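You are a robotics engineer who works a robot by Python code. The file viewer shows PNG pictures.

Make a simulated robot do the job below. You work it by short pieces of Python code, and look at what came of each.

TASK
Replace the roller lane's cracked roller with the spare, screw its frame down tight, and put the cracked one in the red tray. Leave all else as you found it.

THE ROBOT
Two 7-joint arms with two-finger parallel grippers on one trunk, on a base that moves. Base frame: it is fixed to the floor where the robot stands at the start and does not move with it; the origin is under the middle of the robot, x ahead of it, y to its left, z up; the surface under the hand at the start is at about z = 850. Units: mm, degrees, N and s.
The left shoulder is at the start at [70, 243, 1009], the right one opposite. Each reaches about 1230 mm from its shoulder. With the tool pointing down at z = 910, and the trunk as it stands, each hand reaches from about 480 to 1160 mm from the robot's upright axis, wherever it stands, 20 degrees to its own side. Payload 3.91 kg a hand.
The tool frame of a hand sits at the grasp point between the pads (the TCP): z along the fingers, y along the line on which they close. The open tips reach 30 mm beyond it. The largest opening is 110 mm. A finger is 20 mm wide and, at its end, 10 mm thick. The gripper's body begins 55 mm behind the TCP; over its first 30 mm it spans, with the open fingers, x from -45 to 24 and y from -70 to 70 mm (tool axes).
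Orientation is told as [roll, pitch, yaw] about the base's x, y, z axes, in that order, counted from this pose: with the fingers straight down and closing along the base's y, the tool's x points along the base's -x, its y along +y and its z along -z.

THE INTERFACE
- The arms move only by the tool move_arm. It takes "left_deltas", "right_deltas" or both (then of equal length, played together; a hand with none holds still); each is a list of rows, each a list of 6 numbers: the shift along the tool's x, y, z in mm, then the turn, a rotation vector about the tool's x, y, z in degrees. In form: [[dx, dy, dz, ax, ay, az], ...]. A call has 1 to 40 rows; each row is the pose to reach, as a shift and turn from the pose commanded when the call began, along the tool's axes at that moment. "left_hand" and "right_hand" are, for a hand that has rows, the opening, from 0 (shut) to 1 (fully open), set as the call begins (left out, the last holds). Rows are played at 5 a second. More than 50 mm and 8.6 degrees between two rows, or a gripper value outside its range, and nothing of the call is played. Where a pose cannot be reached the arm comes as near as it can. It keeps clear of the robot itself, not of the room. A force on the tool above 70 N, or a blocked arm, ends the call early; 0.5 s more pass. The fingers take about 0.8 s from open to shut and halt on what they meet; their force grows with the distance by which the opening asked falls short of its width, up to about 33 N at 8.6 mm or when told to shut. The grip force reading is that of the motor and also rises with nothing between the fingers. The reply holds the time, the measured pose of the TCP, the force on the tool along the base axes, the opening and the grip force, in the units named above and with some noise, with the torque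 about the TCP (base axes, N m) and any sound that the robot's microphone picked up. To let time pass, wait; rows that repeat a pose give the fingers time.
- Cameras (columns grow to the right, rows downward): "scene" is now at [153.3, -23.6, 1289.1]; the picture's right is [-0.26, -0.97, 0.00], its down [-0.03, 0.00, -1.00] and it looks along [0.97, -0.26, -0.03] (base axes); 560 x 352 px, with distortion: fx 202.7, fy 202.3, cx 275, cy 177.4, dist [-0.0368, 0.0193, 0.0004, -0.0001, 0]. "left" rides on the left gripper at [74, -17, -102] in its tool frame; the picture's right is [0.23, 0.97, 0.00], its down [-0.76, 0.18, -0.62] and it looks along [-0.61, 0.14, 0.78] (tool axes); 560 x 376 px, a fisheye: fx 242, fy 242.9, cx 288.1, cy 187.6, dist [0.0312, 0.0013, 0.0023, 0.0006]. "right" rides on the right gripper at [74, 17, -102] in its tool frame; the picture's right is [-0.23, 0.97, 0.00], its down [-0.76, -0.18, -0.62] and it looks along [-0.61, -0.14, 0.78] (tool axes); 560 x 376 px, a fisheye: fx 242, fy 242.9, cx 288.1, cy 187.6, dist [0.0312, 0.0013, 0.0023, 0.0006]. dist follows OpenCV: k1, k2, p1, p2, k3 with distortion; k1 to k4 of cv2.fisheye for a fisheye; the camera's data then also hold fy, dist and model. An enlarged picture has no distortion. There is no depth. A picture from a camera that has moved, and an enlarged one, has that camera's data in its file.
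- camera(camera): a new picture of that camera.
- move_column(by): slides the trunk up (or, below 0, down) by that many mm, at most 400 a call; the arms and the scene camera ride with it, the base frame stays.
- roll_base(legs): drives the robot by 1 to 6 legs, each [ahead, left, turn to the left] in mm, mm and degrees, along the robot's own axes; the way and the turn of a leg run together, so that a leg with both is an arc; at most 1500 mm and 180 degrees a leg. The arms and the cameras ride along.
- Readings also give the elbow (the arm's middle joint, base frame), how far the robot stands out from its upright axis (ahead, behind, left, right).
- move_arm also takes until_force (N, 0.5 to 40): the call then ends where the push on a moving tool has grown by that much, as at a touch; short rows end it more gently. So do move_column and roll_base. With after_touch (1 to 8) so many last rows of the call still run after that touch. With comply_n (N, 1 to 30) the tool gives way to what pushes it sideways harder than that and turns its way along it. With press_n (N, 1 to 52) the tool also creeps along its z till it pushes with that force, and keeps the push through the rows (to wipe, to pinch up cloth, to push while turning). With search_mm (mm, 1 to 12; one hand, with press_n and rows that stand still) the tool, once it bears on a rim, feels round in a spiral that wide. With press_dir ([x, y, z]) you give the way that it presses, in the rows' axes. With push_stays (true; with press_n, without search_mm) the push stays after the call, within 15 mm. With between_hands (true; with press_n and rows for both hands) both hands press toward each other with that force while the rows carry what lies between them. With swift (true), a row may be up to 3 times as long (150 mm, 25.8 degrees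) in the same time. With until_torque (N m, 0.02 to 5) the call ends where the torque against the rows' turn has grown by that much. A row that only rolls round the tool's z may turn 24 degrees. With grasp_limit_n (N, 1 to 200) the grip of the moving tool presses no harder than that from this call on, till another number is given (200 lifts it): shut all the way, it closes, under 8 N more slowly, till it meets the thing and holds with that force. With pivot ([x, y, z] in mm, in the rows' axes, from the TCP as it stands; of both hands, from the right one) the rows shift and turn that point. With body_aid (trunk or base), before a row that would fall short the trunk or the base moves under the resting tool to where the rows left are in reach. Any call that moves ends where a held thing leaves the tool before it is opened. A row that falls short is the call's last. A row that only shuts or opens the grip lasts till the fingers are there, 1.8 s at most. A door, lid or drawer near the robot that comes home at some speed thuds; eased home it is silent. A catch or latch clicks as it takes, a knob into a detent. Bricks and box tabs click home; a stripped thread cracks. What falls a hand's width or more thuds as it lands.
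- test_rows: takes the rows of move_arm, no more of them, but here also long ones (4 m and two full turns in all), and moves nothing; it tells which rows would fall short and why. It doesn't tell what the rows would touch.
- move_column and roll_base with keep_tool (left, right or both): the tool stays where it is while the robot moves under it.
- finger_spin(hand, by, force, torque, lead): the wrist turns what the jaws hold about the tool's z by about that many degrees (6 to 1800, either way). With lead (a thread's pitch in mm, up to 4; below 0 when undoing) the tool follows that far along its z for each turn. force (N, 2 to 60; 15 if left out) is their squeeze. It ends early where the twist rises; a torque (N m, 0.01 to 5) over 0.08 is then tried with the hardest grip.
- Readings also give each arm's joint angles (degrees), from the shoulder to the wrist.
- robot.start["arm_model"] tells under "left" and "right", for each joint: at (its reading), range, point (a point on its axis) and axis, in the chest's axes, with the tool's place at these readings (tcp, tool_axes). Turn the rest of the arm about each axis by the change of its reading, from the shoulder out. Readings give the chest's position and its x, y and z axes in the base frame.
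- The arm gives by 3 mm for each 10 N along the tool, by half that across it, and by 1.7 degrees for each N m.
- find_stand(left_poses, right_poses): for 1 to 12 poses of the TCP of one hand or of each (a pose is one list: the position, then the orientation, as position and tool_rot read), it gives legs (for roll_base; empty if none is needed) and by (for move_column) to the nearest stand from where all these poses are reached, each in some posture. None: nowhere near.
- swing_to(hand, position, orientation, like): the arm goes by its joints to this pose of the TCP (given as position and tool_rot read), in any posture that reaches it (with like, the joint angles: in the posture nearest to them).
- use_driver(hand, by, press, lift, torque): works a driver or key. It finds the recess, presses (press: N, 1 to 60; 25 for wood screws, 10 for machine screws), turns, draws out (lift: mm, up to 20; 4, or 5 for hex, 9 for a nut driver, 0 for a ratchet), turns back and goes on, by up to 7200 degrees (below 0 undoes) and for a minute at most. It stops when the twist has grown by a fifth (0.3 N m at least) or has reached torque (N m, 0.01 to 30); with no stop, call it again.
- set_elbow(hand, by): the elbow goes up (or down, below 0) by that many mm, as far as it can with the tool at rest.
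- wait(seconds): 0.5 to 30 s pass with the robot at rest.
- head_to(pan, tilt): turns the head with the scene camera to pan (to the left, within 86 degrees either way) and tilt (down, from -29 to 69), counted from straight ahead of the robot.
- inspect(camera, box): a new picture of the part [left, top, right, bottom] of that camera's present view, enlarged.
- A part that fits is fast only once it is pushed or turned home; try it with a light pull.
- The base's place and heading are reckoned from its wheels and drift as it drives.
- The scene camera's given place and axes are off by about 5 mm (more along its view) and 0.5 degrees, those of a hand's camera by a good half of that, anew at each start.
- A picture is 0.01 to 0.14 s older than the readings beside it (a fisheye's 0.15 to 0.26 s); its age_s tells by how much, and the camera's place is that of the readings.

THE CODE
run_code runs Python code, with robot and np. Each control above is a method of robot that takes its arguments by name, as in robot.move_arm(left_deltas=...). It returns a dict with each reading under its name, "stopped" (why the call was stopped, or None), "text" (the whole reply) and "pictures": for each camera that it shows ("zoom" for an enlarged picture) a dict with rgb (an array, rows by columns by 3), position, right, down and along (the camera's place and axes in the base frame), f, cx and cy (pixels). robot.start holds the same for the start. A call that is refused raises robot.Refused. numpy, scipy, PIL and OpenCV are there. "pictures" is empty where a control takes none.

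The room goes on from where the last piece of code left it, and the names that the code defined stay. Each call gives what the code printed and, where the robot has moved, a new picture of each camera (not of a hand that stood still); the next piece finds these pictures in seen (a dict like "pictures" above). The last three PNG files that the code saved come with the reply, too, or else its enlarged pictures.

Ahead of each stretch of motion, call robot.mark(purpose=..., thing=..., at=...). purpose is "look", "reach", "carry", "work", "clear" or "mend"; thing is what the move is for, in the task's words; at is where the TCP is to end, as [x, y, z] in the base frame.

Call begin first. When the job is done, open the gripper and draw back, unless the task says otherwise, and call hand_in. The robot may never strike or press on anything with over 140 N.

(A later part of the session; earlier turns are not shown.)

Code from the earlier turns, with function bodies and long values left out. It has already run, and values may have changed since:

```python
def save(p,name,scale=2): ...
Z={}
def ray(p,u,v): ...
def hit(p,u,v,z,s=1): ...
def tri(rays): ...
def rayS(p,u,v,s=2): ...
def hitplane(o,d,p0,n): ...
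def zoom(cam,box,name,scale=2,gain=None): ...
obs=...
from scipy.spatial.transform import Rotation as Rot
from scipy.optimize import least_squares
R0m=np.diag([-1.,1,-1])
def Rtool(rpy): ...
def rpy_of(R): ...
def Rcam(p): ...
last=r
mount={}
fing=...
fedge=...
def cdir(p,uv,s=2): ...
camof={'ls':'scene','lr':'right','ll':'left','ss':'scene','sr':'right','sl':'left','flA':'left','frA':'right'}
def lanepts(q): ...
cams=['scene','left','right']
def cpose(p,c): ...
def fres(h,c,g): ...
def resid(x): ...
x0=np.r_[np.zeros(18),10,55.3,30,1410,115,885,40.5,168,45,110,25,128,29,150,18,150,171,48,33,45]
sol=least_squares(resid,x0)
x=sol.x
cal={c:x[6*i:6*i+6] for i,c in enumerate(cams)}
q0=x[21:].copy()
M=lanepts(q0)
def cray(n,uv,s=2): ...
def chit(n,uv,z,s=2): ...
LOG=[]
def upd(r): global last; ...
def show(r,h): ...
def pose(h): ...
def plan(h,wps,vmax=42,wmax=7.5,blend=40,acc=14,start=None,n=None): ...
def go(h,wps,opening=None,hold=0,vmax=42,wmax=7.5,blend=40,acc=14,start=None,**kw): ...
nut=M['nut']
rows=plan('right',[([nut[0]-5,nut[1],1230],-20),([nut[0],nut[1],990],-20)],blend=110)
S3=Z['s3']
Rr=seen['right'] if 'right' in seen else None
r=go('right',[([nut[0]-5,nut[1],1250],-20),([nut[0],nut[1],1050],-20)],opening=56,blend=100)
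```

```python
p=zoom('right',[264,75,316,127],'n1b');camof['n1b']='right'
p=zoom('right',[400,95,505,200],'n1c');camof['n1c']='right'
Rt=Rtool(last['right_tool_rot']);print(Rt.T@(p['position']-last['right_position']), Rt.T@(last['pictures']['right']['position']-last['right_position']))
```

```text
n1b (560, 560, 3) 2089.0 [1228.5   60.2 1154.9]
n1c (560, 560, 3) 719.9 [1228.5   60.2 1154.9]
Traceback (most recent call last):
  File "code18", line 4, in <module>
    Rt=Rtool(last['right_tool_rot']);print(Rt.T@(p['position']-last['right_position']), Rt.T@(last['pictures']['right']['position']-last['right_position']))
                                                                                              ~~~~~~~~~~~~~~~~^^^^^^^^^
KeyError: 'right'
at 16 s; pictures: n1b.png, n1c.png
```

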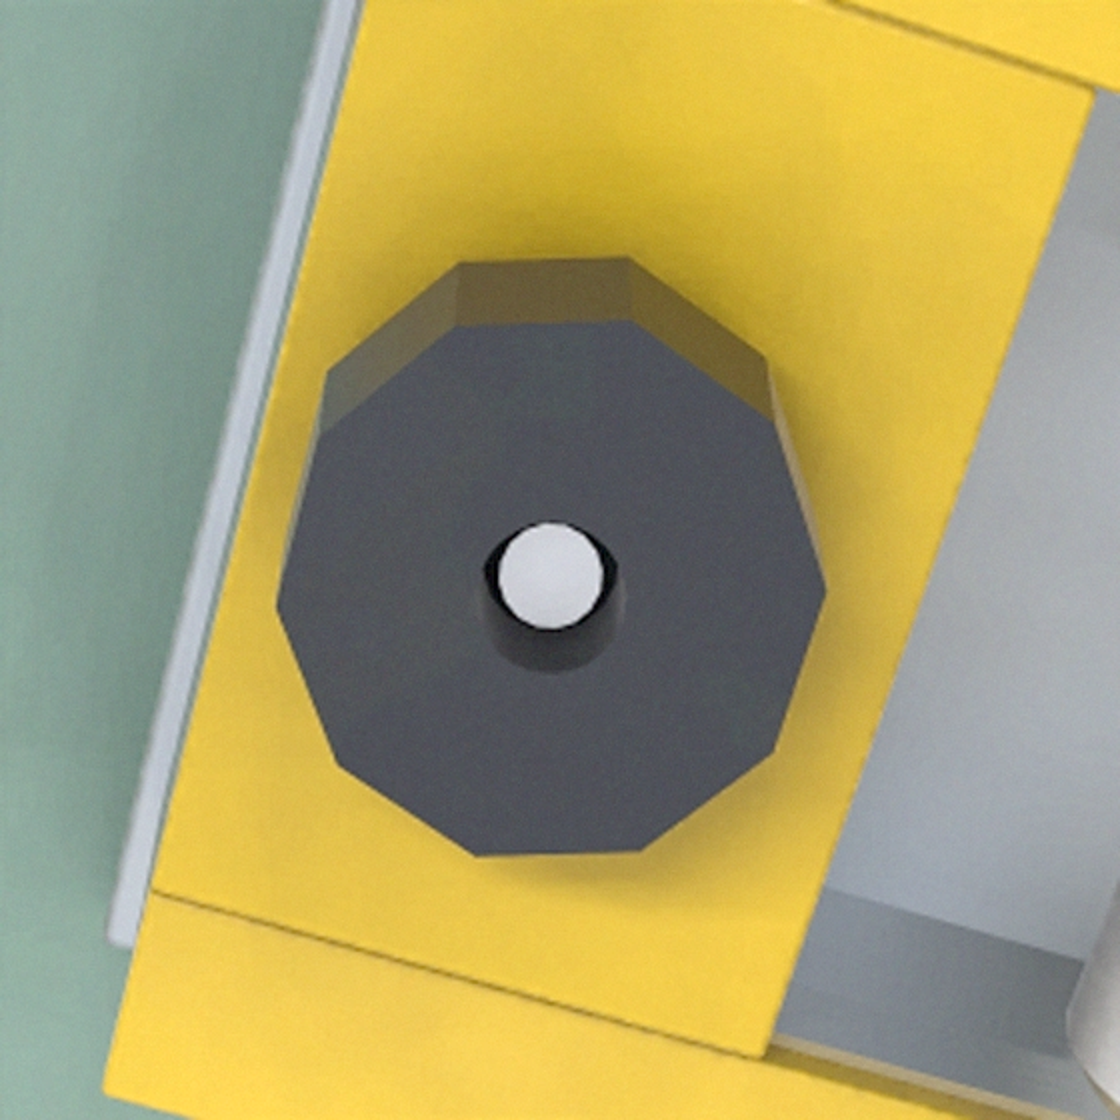

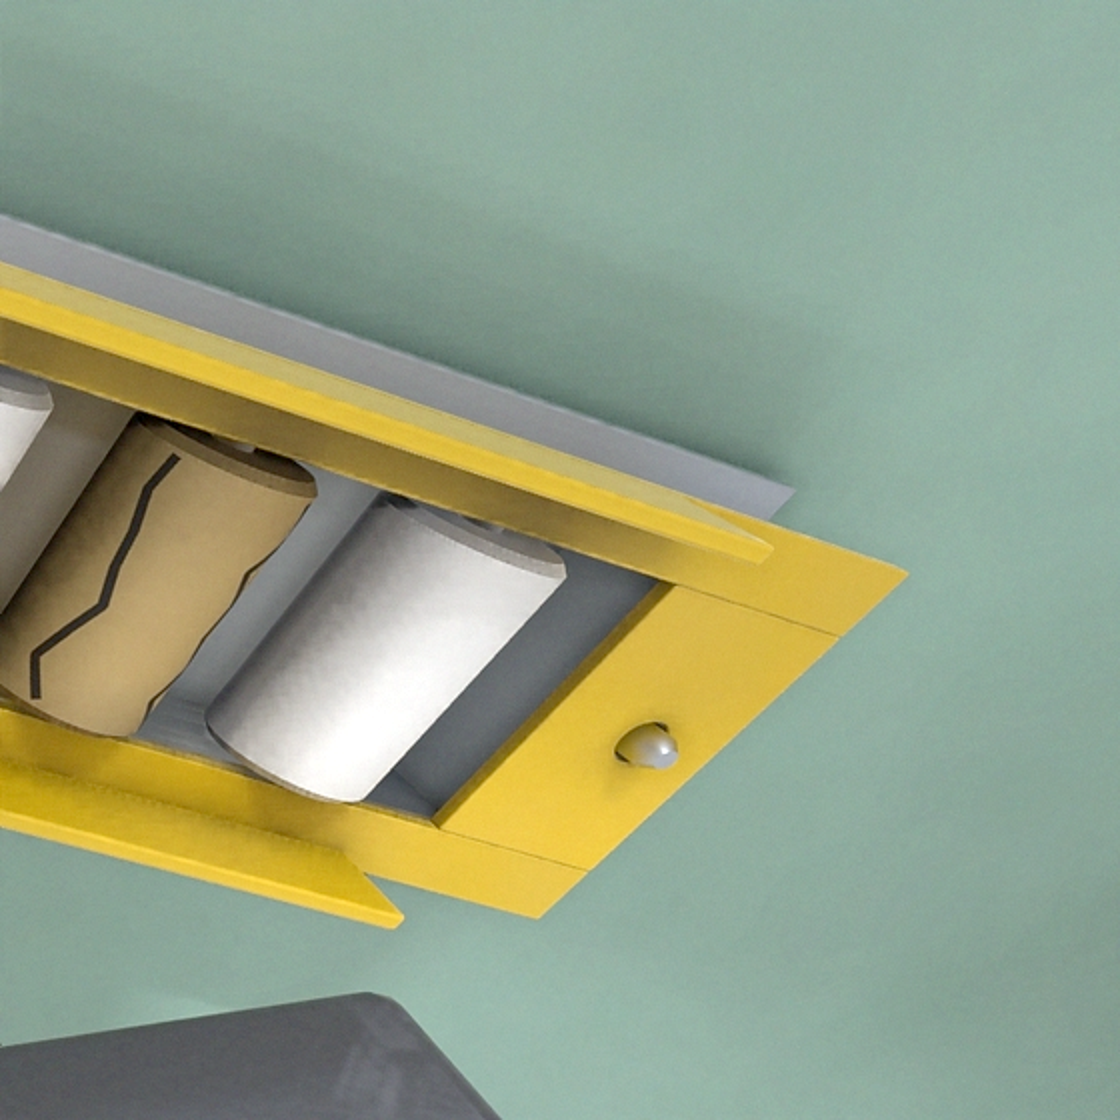

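```python
print(Rt.T@(p['position']-last['right_position']), last['pictures'].keys())
add={'fNn':dict(n1=(470,457)),'fFn':dict(n1=(378,838),n1b=(102,1093)),'wNn':dict(n1=(629,586),n1b=(1095,92)),'wFn':dict(n1=(547,829),n1b=(765,1058)),
'nut':dict(n1b=(552,597)),'bNn':dict(n1=(473,415)),'bFn':dict(n1=(379,800)),'fNp':dict(n1c=(908,573)),'fFp':dict(n1c=(539,918)),'wNp':dict(n1c=(679,586)),'wFp':dict(n1c=(441,829)),'bNp':dict(n1c=(796,490)),
'rNn':dict(n1=(737,582)),'rFn':dict(n1=(590,936)),'rNp':dict(n1c=(774,549)),'rFp':dict(n1c=(395,928)),'pin':dict(n1c=(643,744))}
for k in add: obs[k].update(add[k])
sol=least_squares(resid,x,loss='soft_l1');x=sol.x;print(sol.cost,x[:18].reshape(3,6),x[18:21],x[21:])
print(np.sqrt(np.diag(np.linalg.inv(sol.jac.T@sol.jac)))[21:25])
cal={c:x[6*i:6*i+6] for i,c in enumerate(cams)};q0=x[21:].copy();M=lanepts(q0);print(M['nut'],M['pin'])
for k,o in obs.items(): print(k,{n:round(float(np.linalg.norm(np.cross(M[k]-cray(n,uv)[0],cray(n,uv)[1]))),1) for n,uv in o.items()})
vs=[(457,326),(633,320),(774,424),(826,590),(775,751),(642,850),(476,856),(337,766),(277,607),(320,436)]
Vv=np.array([chit('n1b',v,M['nut'][2]) for v in vs]);cn=Vv.mean(0);print(cn,np.linalg.norm(Vv-cn,axis=1),np.degrees(np.arctan2(Vv[:,1]-cn[1],Vv[:,0]-cn[0]))%36)
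for i,uv in ((0,(460,263)),(1,(629,257))):
    print(tri([cray('n1b',uv),(Vv[i],np.array([0,0,1.]))]))
print(tri([cray('n1b',(551,576)),(cn,np.array([0,0,1.]))]))
print(np.linalg.norm(chit('n1b',(499,576),905)-chit('n1b',(603,576),905)),np.linalg.norm(chit('n1b',(480,597),912)-chit('n1b',(625,597),912)))
p=zoom('scene',[300,120,336,146],'ns');camof['ns']='scene'
```

```text
[  72.23   17.89 -103.54] dict_keys([])
34.88146327526188 [[-0.13 -0.44 -0.08 -2.4  -3.12  2.77]
 [-0.04 -0.16 -0.5  -4.16 -1.24 -1.37]
 [ 0.22 -0.02 -0.01  0.55 -0.09  1.69]] [ 9.57 54.85 29.96] [1410.44  114.58  892.31   40.48  166.89   45.3   109.25   23.11  125.29
   30.57  149.46   17.58  149.61  168.44   48.99   33.34   45.9 ]
[1.02 0.55 1.95 0.09]
[1296.74   17.56  909.89] [1524.24  211.7   892.31]
fNn {'ls': 0.6, 'lr': 0.7, 'll': 0.6, 'n1': 0.6}
fFn {'ls': 0.3, 'lr': 0.4, 'll': 0.3, 'n1': 0.2, 'n1b': 0.1}
fNp {'ls': 0.5, 'lr': 0.3, 'll': 0.8, 'n1c': 0.1}
fFp {'ls': 0.3, 'lr': 0.7, 'flA': 0.4, 'n1c': 0.1}
nut {'ls': 0.5, 'lr': 1.0, 'll': 0.2, 'n1b': 0.5}
rNn {'ls': 1.3, 'lr': 2.3, 'll': 2.0, 'n1': 1.6}
rFn {'ls': 0.6, 'lr': 0.1, 'll': 1.2, 'n1': 0.5}
rNp {'ls': 0.9, 'lr': 0.5, 'll': 0.9, 'n1c': 1.1}
rFp {'ls': 0.4, 'lr': 0.8, 'n1c': 0.4}
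wNn {'ls': 0.3, 'lr': 1.0, 'll': 0.2, 'n1': 0.0, 'n1b': 0.1}
wFn {'lr': 0.2, 'll': 0.6, 'n1': 0.6, 'n1b': 0.1}
wFp {'ls': 0.3, 'lr': 0.2, 'n1c': 0.3}
wNp {'lr': 0.7, 'll': 1.8, 'n1c': 0.6}
pin {'ls': 0.1, 'lr': 0.9, 'll': 1.0, 'n1c': 0.6}
bNn {'ls': 0.2, 'lr': 0.3, 'll': 0.4, 'n1': 0.7}
bFn {'ls': 0.6, 'lr': 1.0, 'n1': 0.2}
bNp {'ls': 0.1, 'll': 0.3, 'n1c': 0.7}
[1297.22   17.71  909.89] [15.81 15.85 15.76 15.79 15.91 15.84 15.88 15.98 15.85 15.88] [22.3  22.44 22.54 22.41 22.74 22.87 22.36 22.44 22.49 22.09]
(array([1281.86,   21.46,  896.89]), [0.01, 0.01])
(array([1286.95,   29.79,  896.86]), [0.02, 0.02])
(array([1297.21,   17.7 ,  905.96]), [0.01, 0.01])
6.090597265551255 8.277901770850663
ns (350, 560, 3) 2691.5 [ 729.3  280.2 1429.1]
at 16 s; pictures: ns.png
```

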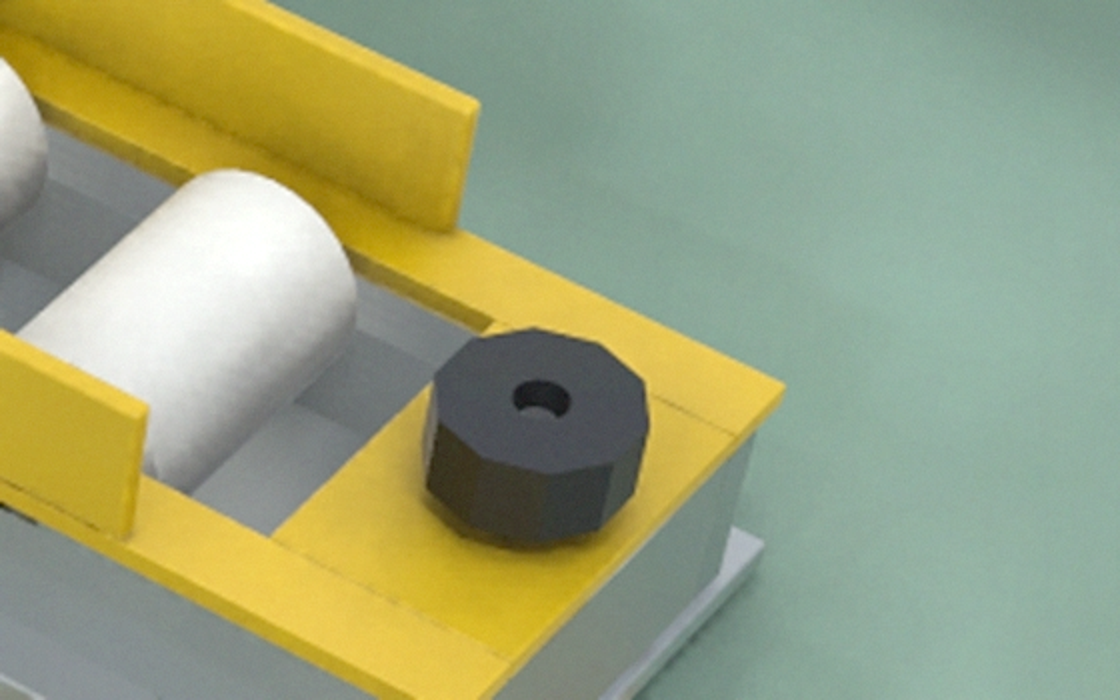

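```python
print([l['robot x, y, heading'] for l in LOG])
r=go('right',[([1296.3,17.7,975],-13.5),([1296.3,17.7,928],-13.5)],opening=44,blend=30,vmax=30,acc=9,hold=1)
p=zoom('right',[230,110,340,220],'n2');camof['n2']='right'
Rt=Rtool(last['right_tool_rot']);print(Rt.T@(p['position']-last['right_position']),last['robot x, y, heading'])
p=zoom('scene',[296,112,344,146],'ns2');camof['ns2']='scene'
```

```text
[[592.2, 313.2, -20.7]]
t 18.0 stopped: None
  position [1295.9, 16.2, 927.7]
  tool_rot [0.0, 0.0, -13.5]
  ft_force [0.6, -0.4, -0.2]
  moment [0.03, -0.02, 0.01]
  opening 43.8
  grasp_force 0.0
  joint angles [87.6, 30.6, -97.9, 100.7, 85.6, -81.3, 63.5]
  elbow [941.1, -334.0, 1203.8]
  | right joints allow a turn about the tool's z of: [110.0, -230.0]
  | chest position: [605.6, 312.4, 1228.2]
n2 (560, 560, 3) 1173.1 [1229.6   50.2 1028.5]
[  72.41   17.58 -100.8 ] [592.2, 313.2, -20.7]
ns2 (350, 560, 3) 2052.5 [ 729.5  280.2 1427. ]
at 18 s; pictures: scene, right, n2.png, ns2.png
```

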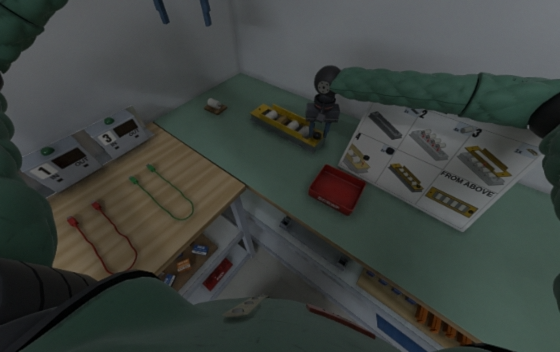

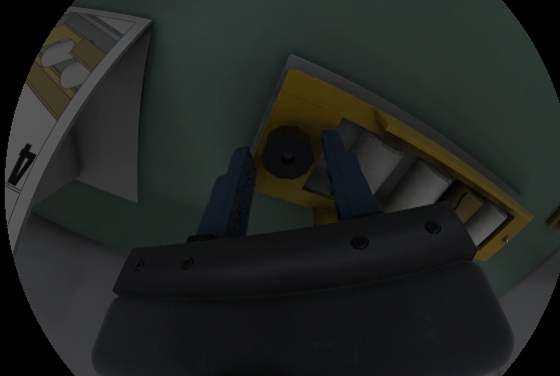

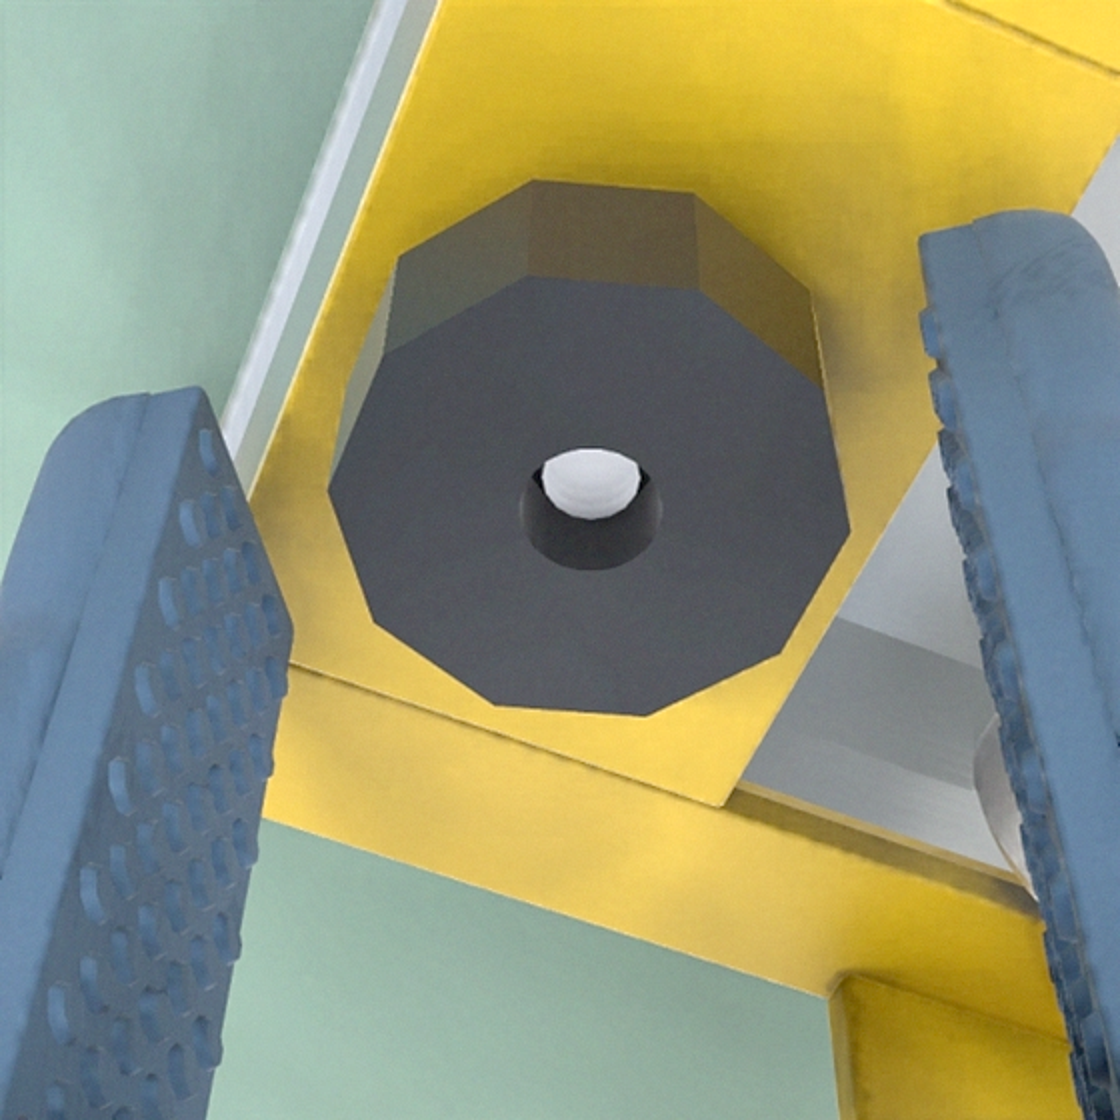

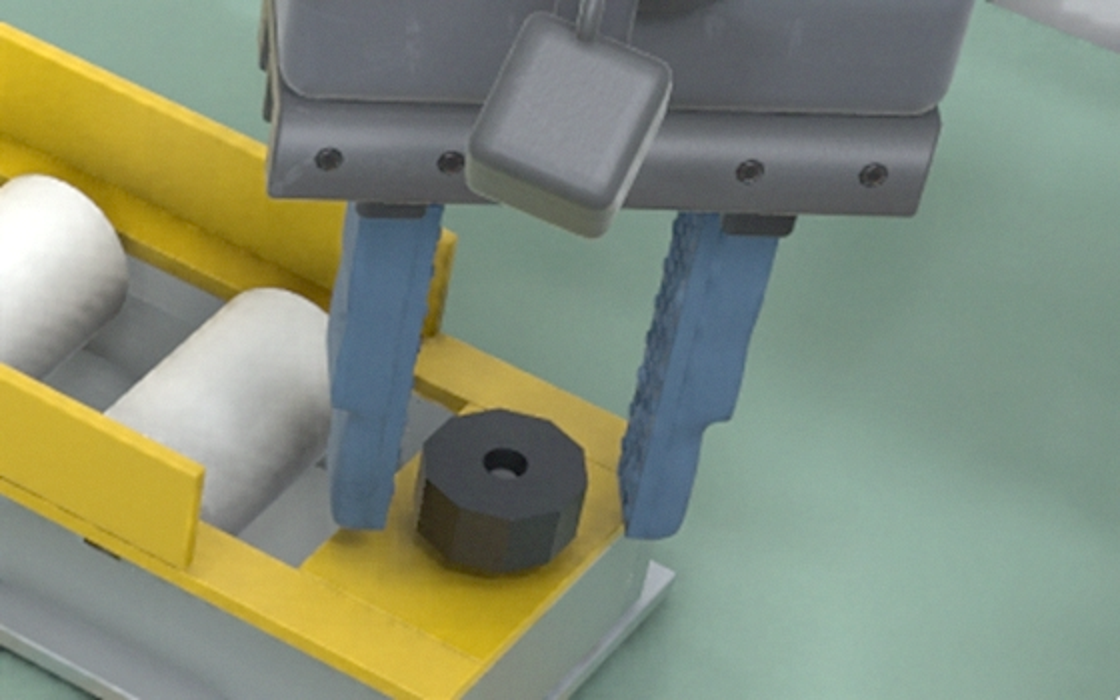

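```python
def tmount(h):
    Rm,tm=mount[h];c=cal[h];return Rm@Rot.from_rotvec(np.radians(c[:3])).as_matrix(),tm+Rm@c[3:6]
def tray_(n,uv,s=2):
    R,t=tmount(camof[n]);return t,R@cdir(Z[n],uv,s)
def thit(n,uv,z,s=2):
    o,d=tray_(n,uv,s);return o+d*(z-o[2])/d[2]
vs2=[(527,277),(699,290),(823,386),(851,529),(781,654),(646,716),(496,705),(374,623),(329,489),(384,354)]
for z in (16,18,20,22):
    W=np.array([thit('n2',v,z) for v in vs2]);c_=W.mean(0);print(z,c_,np.linalg.norm(W-c_,axis=1).mean(),np.mean(np.degrees(np.arctan2(W[:,1]-c_[1],W[:,0]-c_[0])+np.pi/10)%36))
print(thit('n2',(201,386),30),thit('n2',(294,637),30),thit('n2',(918,238),30))
T_=np.array([tri([cray('n2',a),cray('n1b',b)])[0] for a,b in zip(vs2,vs)]);print(T_.mean(0),np.linalg.norm(T_-T_.mean(0),axis=1).mean())
# scene view: nut top centre and the finger-tip corners
a=tri([cray('n2',(591,509)),cray('ns2',(506,463))]);b=tri([cray('n2',(201,386)),cray('ns2',(627,536))]);c_=tri([cray('n2',(918,238)),cray('ns2',(384,529))]);print(a,b,c_)
print(Rt.T@(a[0]-(b[0]+c_[0])/2)+[9.6,0,30])
```

```text
16 [ 3.57  0.99 16.  ] 15.137152310795452 18.014151676321553
18 [ 2.38  0.71 18.  ] 15.397421075530639 18.01415167632155
20 [ 1.18  0.43 20.  ] 15.657689840265828 18.014151676321557
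22 [-0.01  0.15 22.  ] 15.917958605001015 18.014151676321553
[  9.49 -22.59  30.  ] [ -9.93 -22.7   30.  ] [ 9.22 22.32 30.  ]
[1299.66   15.63  900.51] 16.46772710516753
(array([1291.56,   19.33,  915.08]), [0.17, 0.17]) (array([1279.76,   -1.51,  903.87]), [0.74, 0.74]) (array([1290.88,   40.94,  902.7 ]), [0.65, 0.65])
[ 3.45  1.08 18.21]
at 18 s; pictures: none, as the robot has not moved
```

```python
p=zoom('left',[88,28,134,74],'nl2');camof['nl2']='left'
p=zoom('right',[220,45,390,215],'n2b');camof['n2b']='right'
```

```text
nl2 (560, 560, 3) 1164.3 [1339.1  411.  1383.9]
n2b (560, 560, 3) 678.5 [1229.6   50.2 1028.5]
at 18 s; pictures: nl2.png, n2b.png
```

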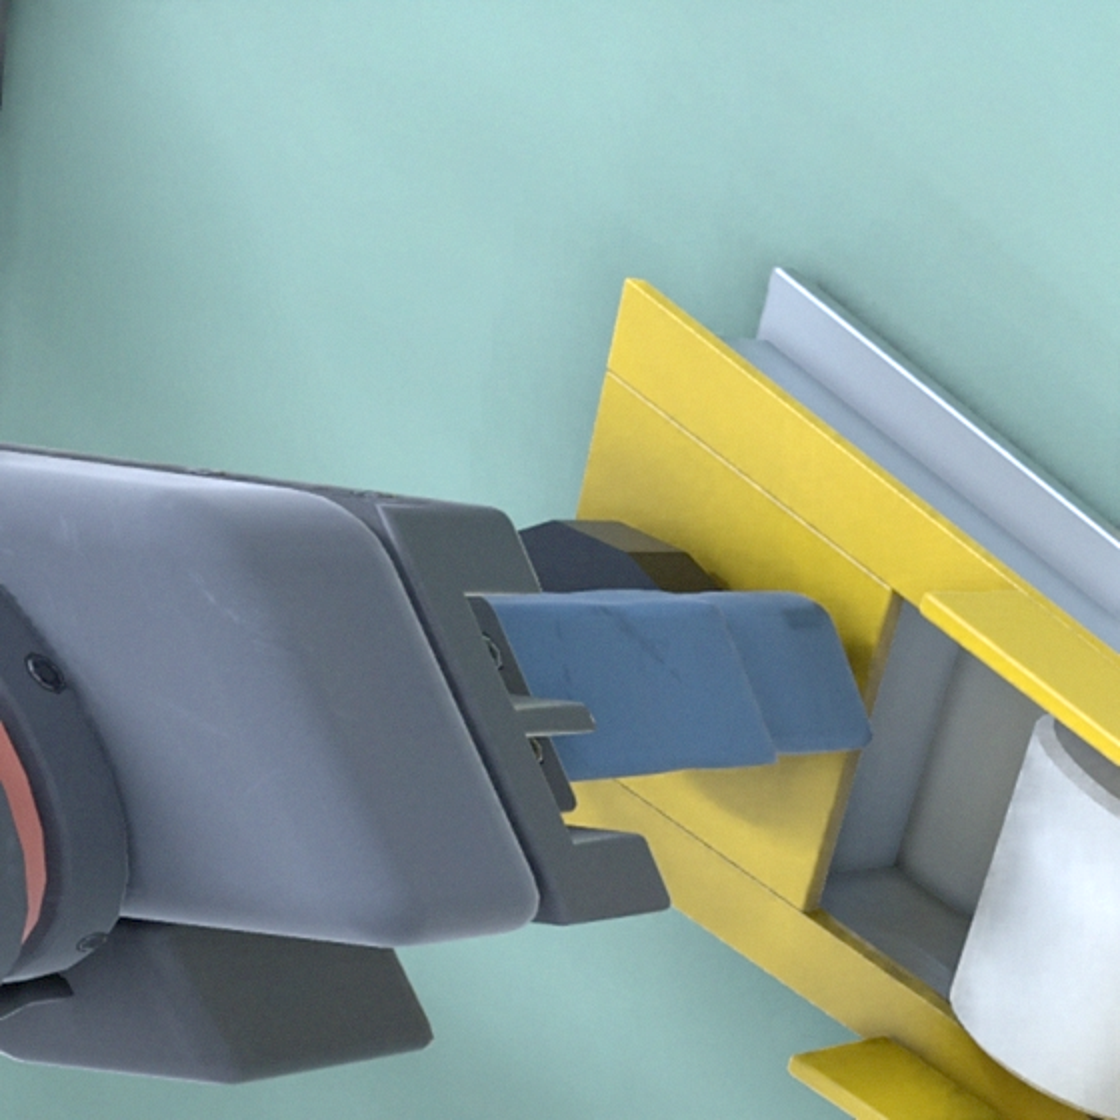

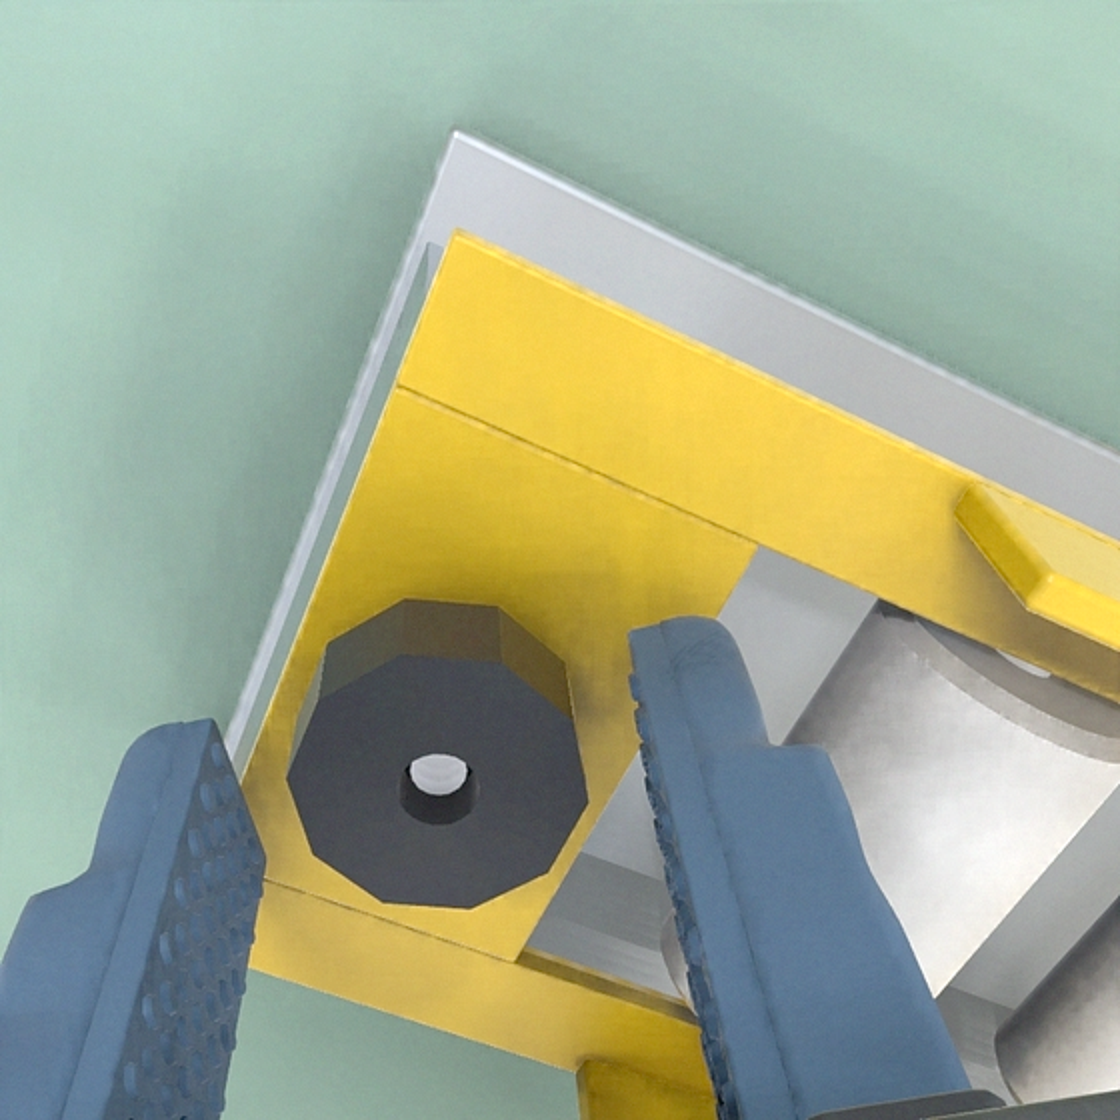

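```python
add={'fNn':dict(n2b=(455,235),nl2=(627,279)),'wNn':dict(n2b=(759,544),nl2=(891,589)),'wFn':dict(n2b=(515,962),n2=(722,808),nl2=(806,912)),'bNn':dict(n2b=(456,131),nl2=(777,268)),'nut':dict(n2=(591,509),ns2=(506,463)),
'sNn':dict(n2b=(396,386),nl2=(607,370),n1=(454,529)),'sFn':dict(n1b=(152,890),n1=(390,789))}
for i in range(10): add['v%d'%i]=dict(n2=vs2[i],n1b=vs[i])
for k in add: obs.setdefault(k,{}).update(add[k])
_lp=lanepts
def lanepts2(q):
    m=_lp(q[:17]);cx,cy,zf,a,L,W,RL,RH,WL,WW,NX,NH=q[:12];R=Rot.from_euler('z',a,degrees=True).as_matrix();o=np.array([cx,cy,zf])
    m['nut']=m['nut']+R@[0,q[19],0]
    for k,v in dict(sNn=(-L,WW,0),sFn=(-L,-WW,0),sNp=(L,WW,0),sFp=(L,-WW,0)).items(): m[k]=R@v+o
    for i in range(10):
        t=np.radians(q[18]-36*i);m['v%d'%i]=m['nut']+q[17]*np.array([np.cos(t),np.sin(t),0])
    return m
def vkey(n): return tuple(np.round(Z[n]['position'],1))
def fit(q,extra=None):
    global cal,G,VO
    views=sorted({vkey(n) for o in obs.values() for n in o});nq=len(q)
    def un(x): return {c:x[6*i:6*i+6] for i,c in enumerate(cams)},x[18:21],x[21:21+nq],{v:x[21+nq+6*i:27+nq+6*i] for i,v in enumerate(views)}
    def f(x):
        cl,g,qq,vo=un(x);M=lanepts2(qq);res=[];cp={}
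        for k,o in obs.items():
            for n,uv in o.items():
                if n not in cp: cp[n]=cpose(Z[n],cl[camof[n]]+vo[vkey(n)])
                R,t=cp[n];sg=0.12+np.linalg.norm(M[k]-t)/Z[n]['f']*0.6
                res+=list(np.cross(M[k]-t,R@cdir(Z[n],uv))/(2.5 if k[0] in 'rp' else sg))
        for h in('left','right'): res+=fres(h,cl[h],g)+list(cl[h]/[.3,.3,.3,3,3,4])
        res+=list(cl['scene']/[.5,.5,.5,5,5,8])+list((g-[10,55.6,30])/[.5,.3,.5])
        for v in views: res+=list(vo[v]/[.06,.06,.06,1,1,1])
        return np.array(res)
    x0=np.r_[np.concatenate([cal[c] for c in cams]),9.6,55.5,30,q,np.zeros(6*len(views))]
    s=least_squares(f,x0,loss='soft_l1',x_scale='jac');cal,G,qq,VO=un(s.x);print(s.cost,cal,G,qq,VO,sep='\n');return qq
q1=fit(np.r_[q0,15.85,166.5,0]);M=lanepts2(q1)
def intool(n,X):
    h=camof[n];R,t=cpose(Z[n],cal[h]+VO[vkey(n)]);Rm,tm=tmount(h);return Rm@R.T@(X-t)+tm
print(M['nut'],intool('n2',M['nut']))
```

```text
31.97639692663687
{'scene': array([-0.17, -0.44, -0.15, -2.59, -0.91, -0.49]), 'left': array([ 0.25, -0.14, -0.41, -4.26, -0.26, -3.05]), 'right': array([ 0.15, -0.09, -0.18,  0.84, -0.04, -0.15])}
[ 9.67 55.52 30.03]
[1409.57  114.67  890.58   40.57  167.63   45.54  109.62   23.42  125.94
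   30.86  149.82   18.32  150.25  169.08   49.35   33.24   46.06   15.89
  166.61    0.05]
{(np.float64(727.5), np.float64(278.7), np.float64(1429.0)): array([-0.  ,  0.01,  0.  ,  0.13, -0.03, -0.05]), (np.float64(729.5), np.float64(280.2), np.float64(1427.0)): array([ 0.  , -0.01, -0.  , -0.22, -0.01,  0.04]), (np.float64(1159.3), np.float64(-163.0), np.float64(1437.6)): array([ 0.  , -0.02,  0.  , -0.1 , -0.04,  0.15]), (np.float64(1228.5), np.float64(60.2), np.float64(1154.9)): array([ 0.01, -0.01,  0.01, -0.85, -1.28,  0.82]), (np.float64(1229.6), np.float64(50.2), np.float64(1028.5)): array([-0.01,  0.01, -0.01,  0.17,  0.96, -2.17]), (np.float64(1337.1), np.float64(409.1), np.float64(1384.8)): array([-0.02,  0.04, -0.03,  0.68,  0.87,  1.13]), (np.float64(1339.1), np.float64(411.0), np.float64(1383.9)): array([ 0.01, -0.02,  0.01, -0.22, -0.39, -0.53])}
[1295.73   17.27  908.9 ] [ 1.16  0.49 20.07]
at 18 s; pictures: none, as the robot has not moved
```

```python
def mv(h,rows,opening=None,**kw):
    a={h+'_deltas':[[float(v) for v in r_] for r_ in rows]}
    if opening is not None: a[h+'_hand']=float(opening/110)
    r=upd(robot.move_arm(**a,**kw));show(r,h);return r
r=mv('right',[[1.2,0.5,4.2,0,0,0]])
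r=mv('right',[[0]*6],opening=0)
nutgrip=pose('right')
robot.mark(purpose="work",thing="thumb nut of the frame (unscrew)",at=[1296,17,938])
r=mv('right',[[0,0,0,0,0,-a] for a in (3,7,12,18)])
p=zoom('scene',[243,98,345,160],'ls2');camof['ls2']='scene'
p=zoom('right',[230,110,340,220],'n3');camof['n3']='right'
```

```text
t 18.5 stopped: None
  position [1295.6, 16.0, 923.4]
  tool_rot [0.0, 0.0, -13.4]
  ft_force [0.4, 0.8, 0.4]
  moment [-0.01, 0.02, -0.01]
  opening 43.8
  grasp_force 0.1
  joint angles [87.3, 30.6, -98.0, 100.7, 85.3, -81.1, 63.6]
  elbow [938.4, -331.6, 1198.4]
  | right joints allow a turn about the tool's z of: [110.0, -230.0]
  | chest position: [605.6, 312.5, 1228.1]
t 19.5 stopped: None
  position [1294.9, 17.7, 923.5]
  tool_rot [0.0, 0.1, -13.4]
  ft_force [-1.1, 3.5, 0.7]
  moment [0.09, -0.06, 0.03]
  opening 30.7
  grasp_force 32.4
  joint angles [87.2, 30.6, -97.9, 100.8, 85.3, -81.1, 63.6]
  elbow [941.3, -334.8, 1199.8]
  | right joints allow a turn about the tool's z of: [110.0, -230.0]
  | chest position: [605.7, 312.7, 1228.2]
t 20.8 stopped: None
  position [1294.9, 17.5, 923.5]
  tool_rot [-0.2, 0.0, 4.8]
  ft_force [-2.0, -2.0, -0.9]
  moment [0.04, -0.05, -0.01]
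  opening 30.7
  grasp_force 32.6
  joint angles [87.0, 30.5, -98.1, 100.7, 85.1, -81.0, 45.4]
  elbow [938.8, -334.2, 1200.4]
  | right joints allow a turn about the tool's z of: [130.0, -210.0]
  | chest position: [605.1, 311.5, 1229.8]
ls2 (350, 560, 3) 1104.4 [ 729.1  279.9 1430.7]
n3 (560, 560, 3) 1173.1 [1221.    28.6 1026.3]
at 21 s; pictures: scene, right, ls2.png, n3.png
```

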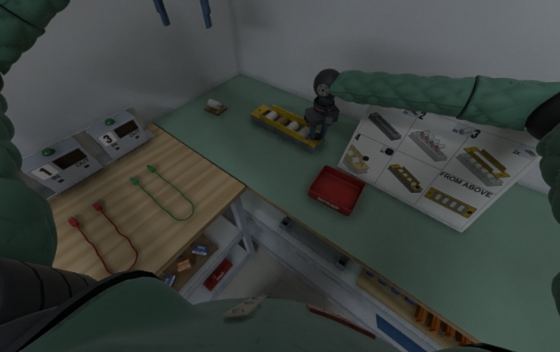

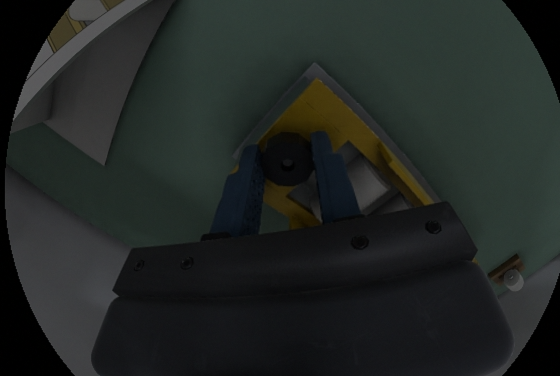

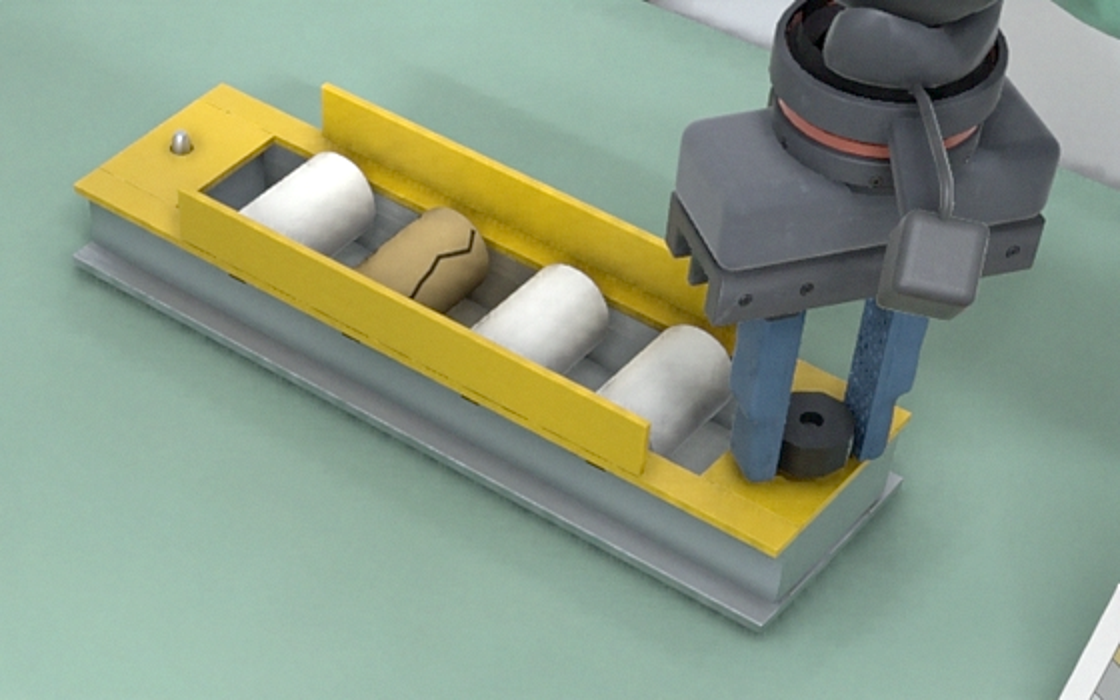

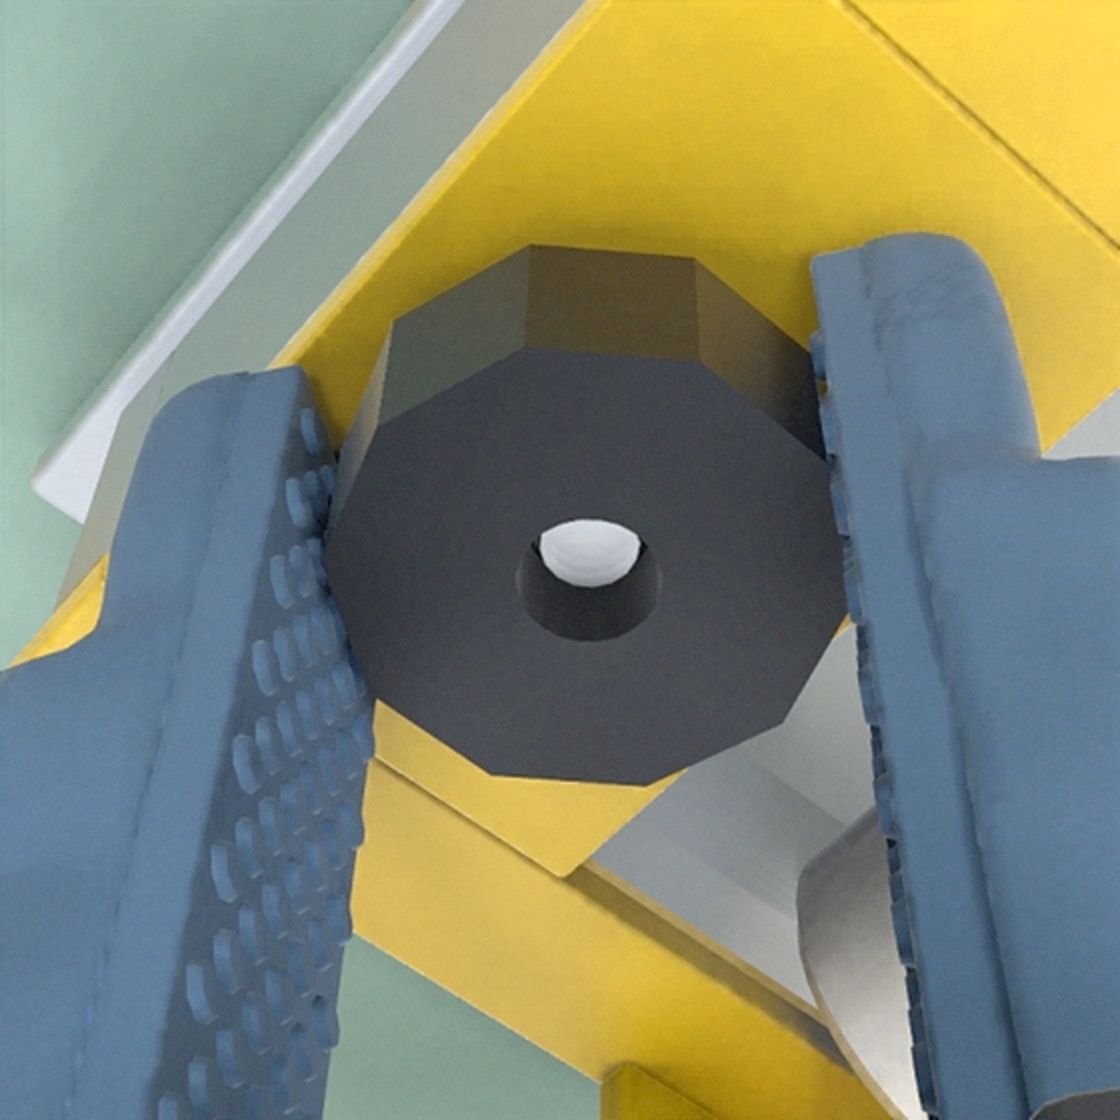

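```python
print(chit('ls2',(74,187),890.6),M['fNp'],chit('ls2',(777,552),890.6),M['fNn'])
def nutfit(n,pts,rad=16.0):
    def f(x):
        res=[]
        for i,uv in pts.items():
            o,d=tray_(n,uv);t=np.radians(x[3]+36*i);X=x[:3]+rad*np.array([np.cos(t),np.sin(t),0]);res+=list(np.cross(X-o,d))
        return res
    s=least_squares(f,[0,0,18,0]);return s.x,round(float(np.sqrt(2*s.cost/len(pts))),2)
print(nutfit('n2',dict(enumerate(vs2))))
print(nutfit('n3',{0:(524,349),1:(700,362),4:(782,724),5:(646,786),6:(493,775),9:(378,427)}))
r=upd(robot.finger_spin(hand='right',by=-360,force=15,lead=-2.0));show(r,'right')
p=zoom('right',[230,110,340,220],'n4');camof['n4']='right'
p=zoom('scene',[296,112,344,146],'ns4');camof['ns4']='scene'
```

```text
[1505.74  258.97  890.6 ] [1507.28  258.28  890.58] [1251.56   40.34  890.6 ] [1252.61   40.25  890.58]
(array([ 0.55,  0.33, 21.08, -0.13]), 0.11)
(array([-1.56, -0.23, 16.42, -0.06]), 0.06)
t 34.1 stopped: None
  position [1296.2, 15.3, 925.2]
  tool_rot [-0.2, 0.2, -175.4]
  ft_force [-0.9, 0.0, -0.6]
  moment [0.01, -0.02, 0.0]
  opening 48.1
  grasp_force 0.2
  joint angles [80.9, 31.1, -89.8, 100.8, 81.0, -86.4, -135.4]
  elbow [930.0, -336.6, 1158.5]
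  | the right forearm leant on something, up to 7 N
  | chest position: [605.4, 311.7, 1229.8]
  | fingers rolled: -360.0
  | strokes: 3
n4 (560, 560, 3) 1173.1 [1369.6    4.9 1026.9]
ns4 (350, 560, 3) 2052.5 [ 729.4  280.2 1430.6]
at 34 s; pictures: scene, right, n4.png, ns4.png
```

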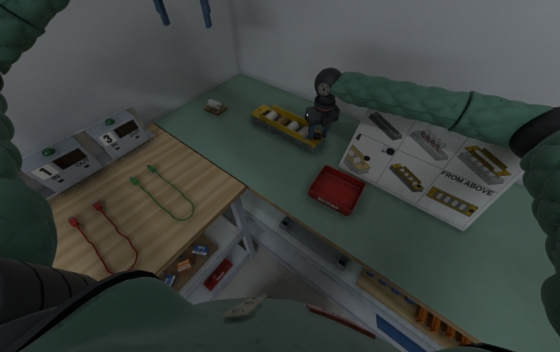

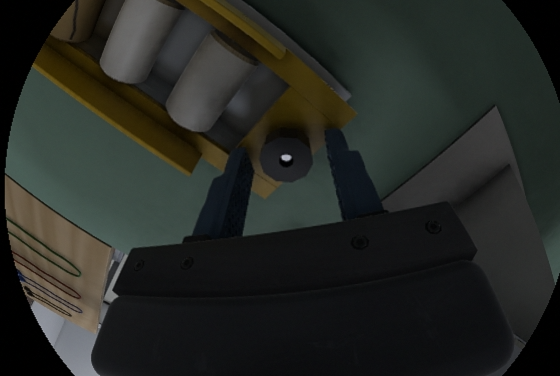

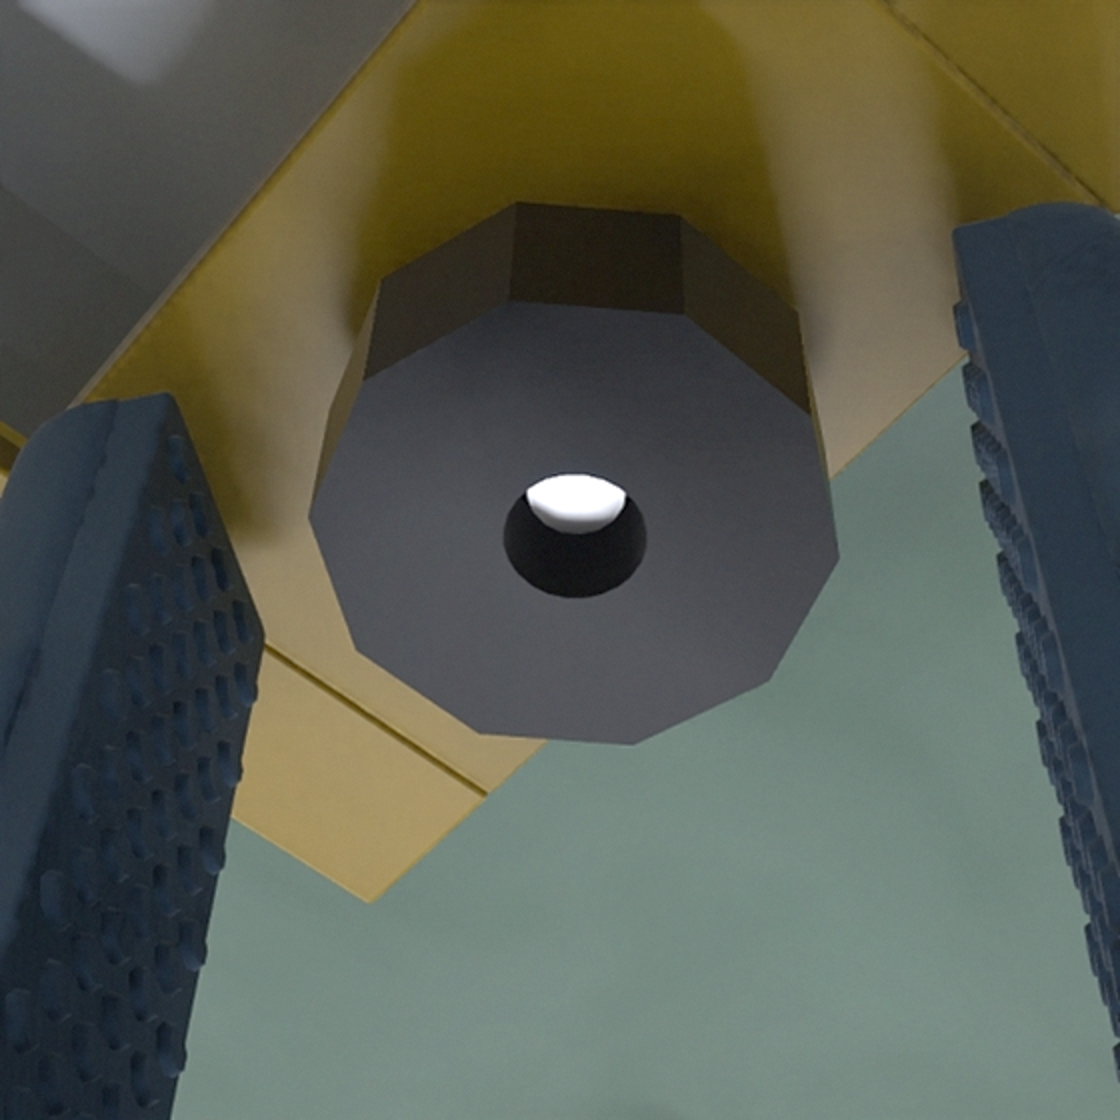

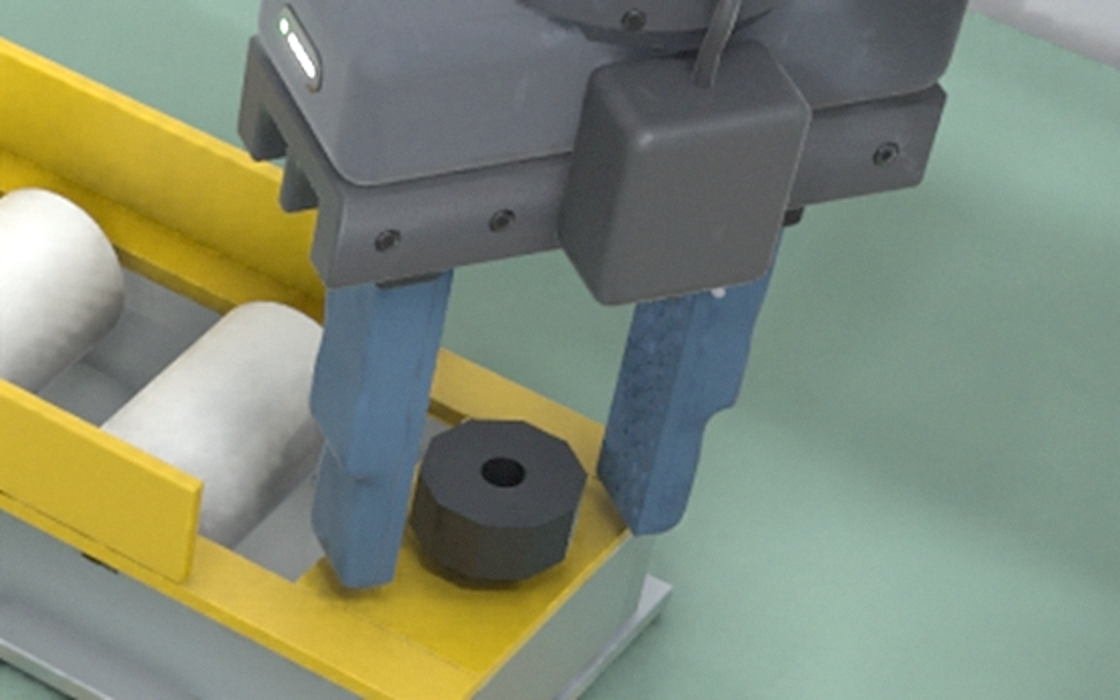

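```python
print(nutfit('n4',dict(enumerate([(510,301),(684,314),(810,413),(839,557),(769,683),(633,745),(481,734),(356,651),(309,516),(365,379)]))))
robot.mark(purpose="mend",thing="right forearm, off the instruction card",at=last['right_position'])
r=upd(robot.set_elbow(hand='right',by=250));show(r,'right')
p=robot.camera(camera='scene')['pictures']['scene'];Z['s5']=p
save(np.vstack([Z['s3']['rgb'][60:250,280:],p['rgb'][60:250,280:]]),'cmp.png',3)
```

```text
(array([ 0.69, -0.57, 18.08, -0.11]), 0.12)
t 36.3 stopped: None
  position [1296.0, 15.0, 925.2]
  tool_rot [-0.3, 0.2, -175.4]
  ft_force [0.8, -0.1, 0.1]
  moment [-0.01, 0.0, -0.06]
  opening 48.1
  grasp_force 0.1
  joint angles [111.8, 20.6, -131.3, 100.9, 106.7, -54.5, -137.7]
  elbow [971.1, -262.4, 1399.0]
  | chest position: [605.6, 313.6, 1231.5]
at 36 s; pictures: scene, cmp.png
```

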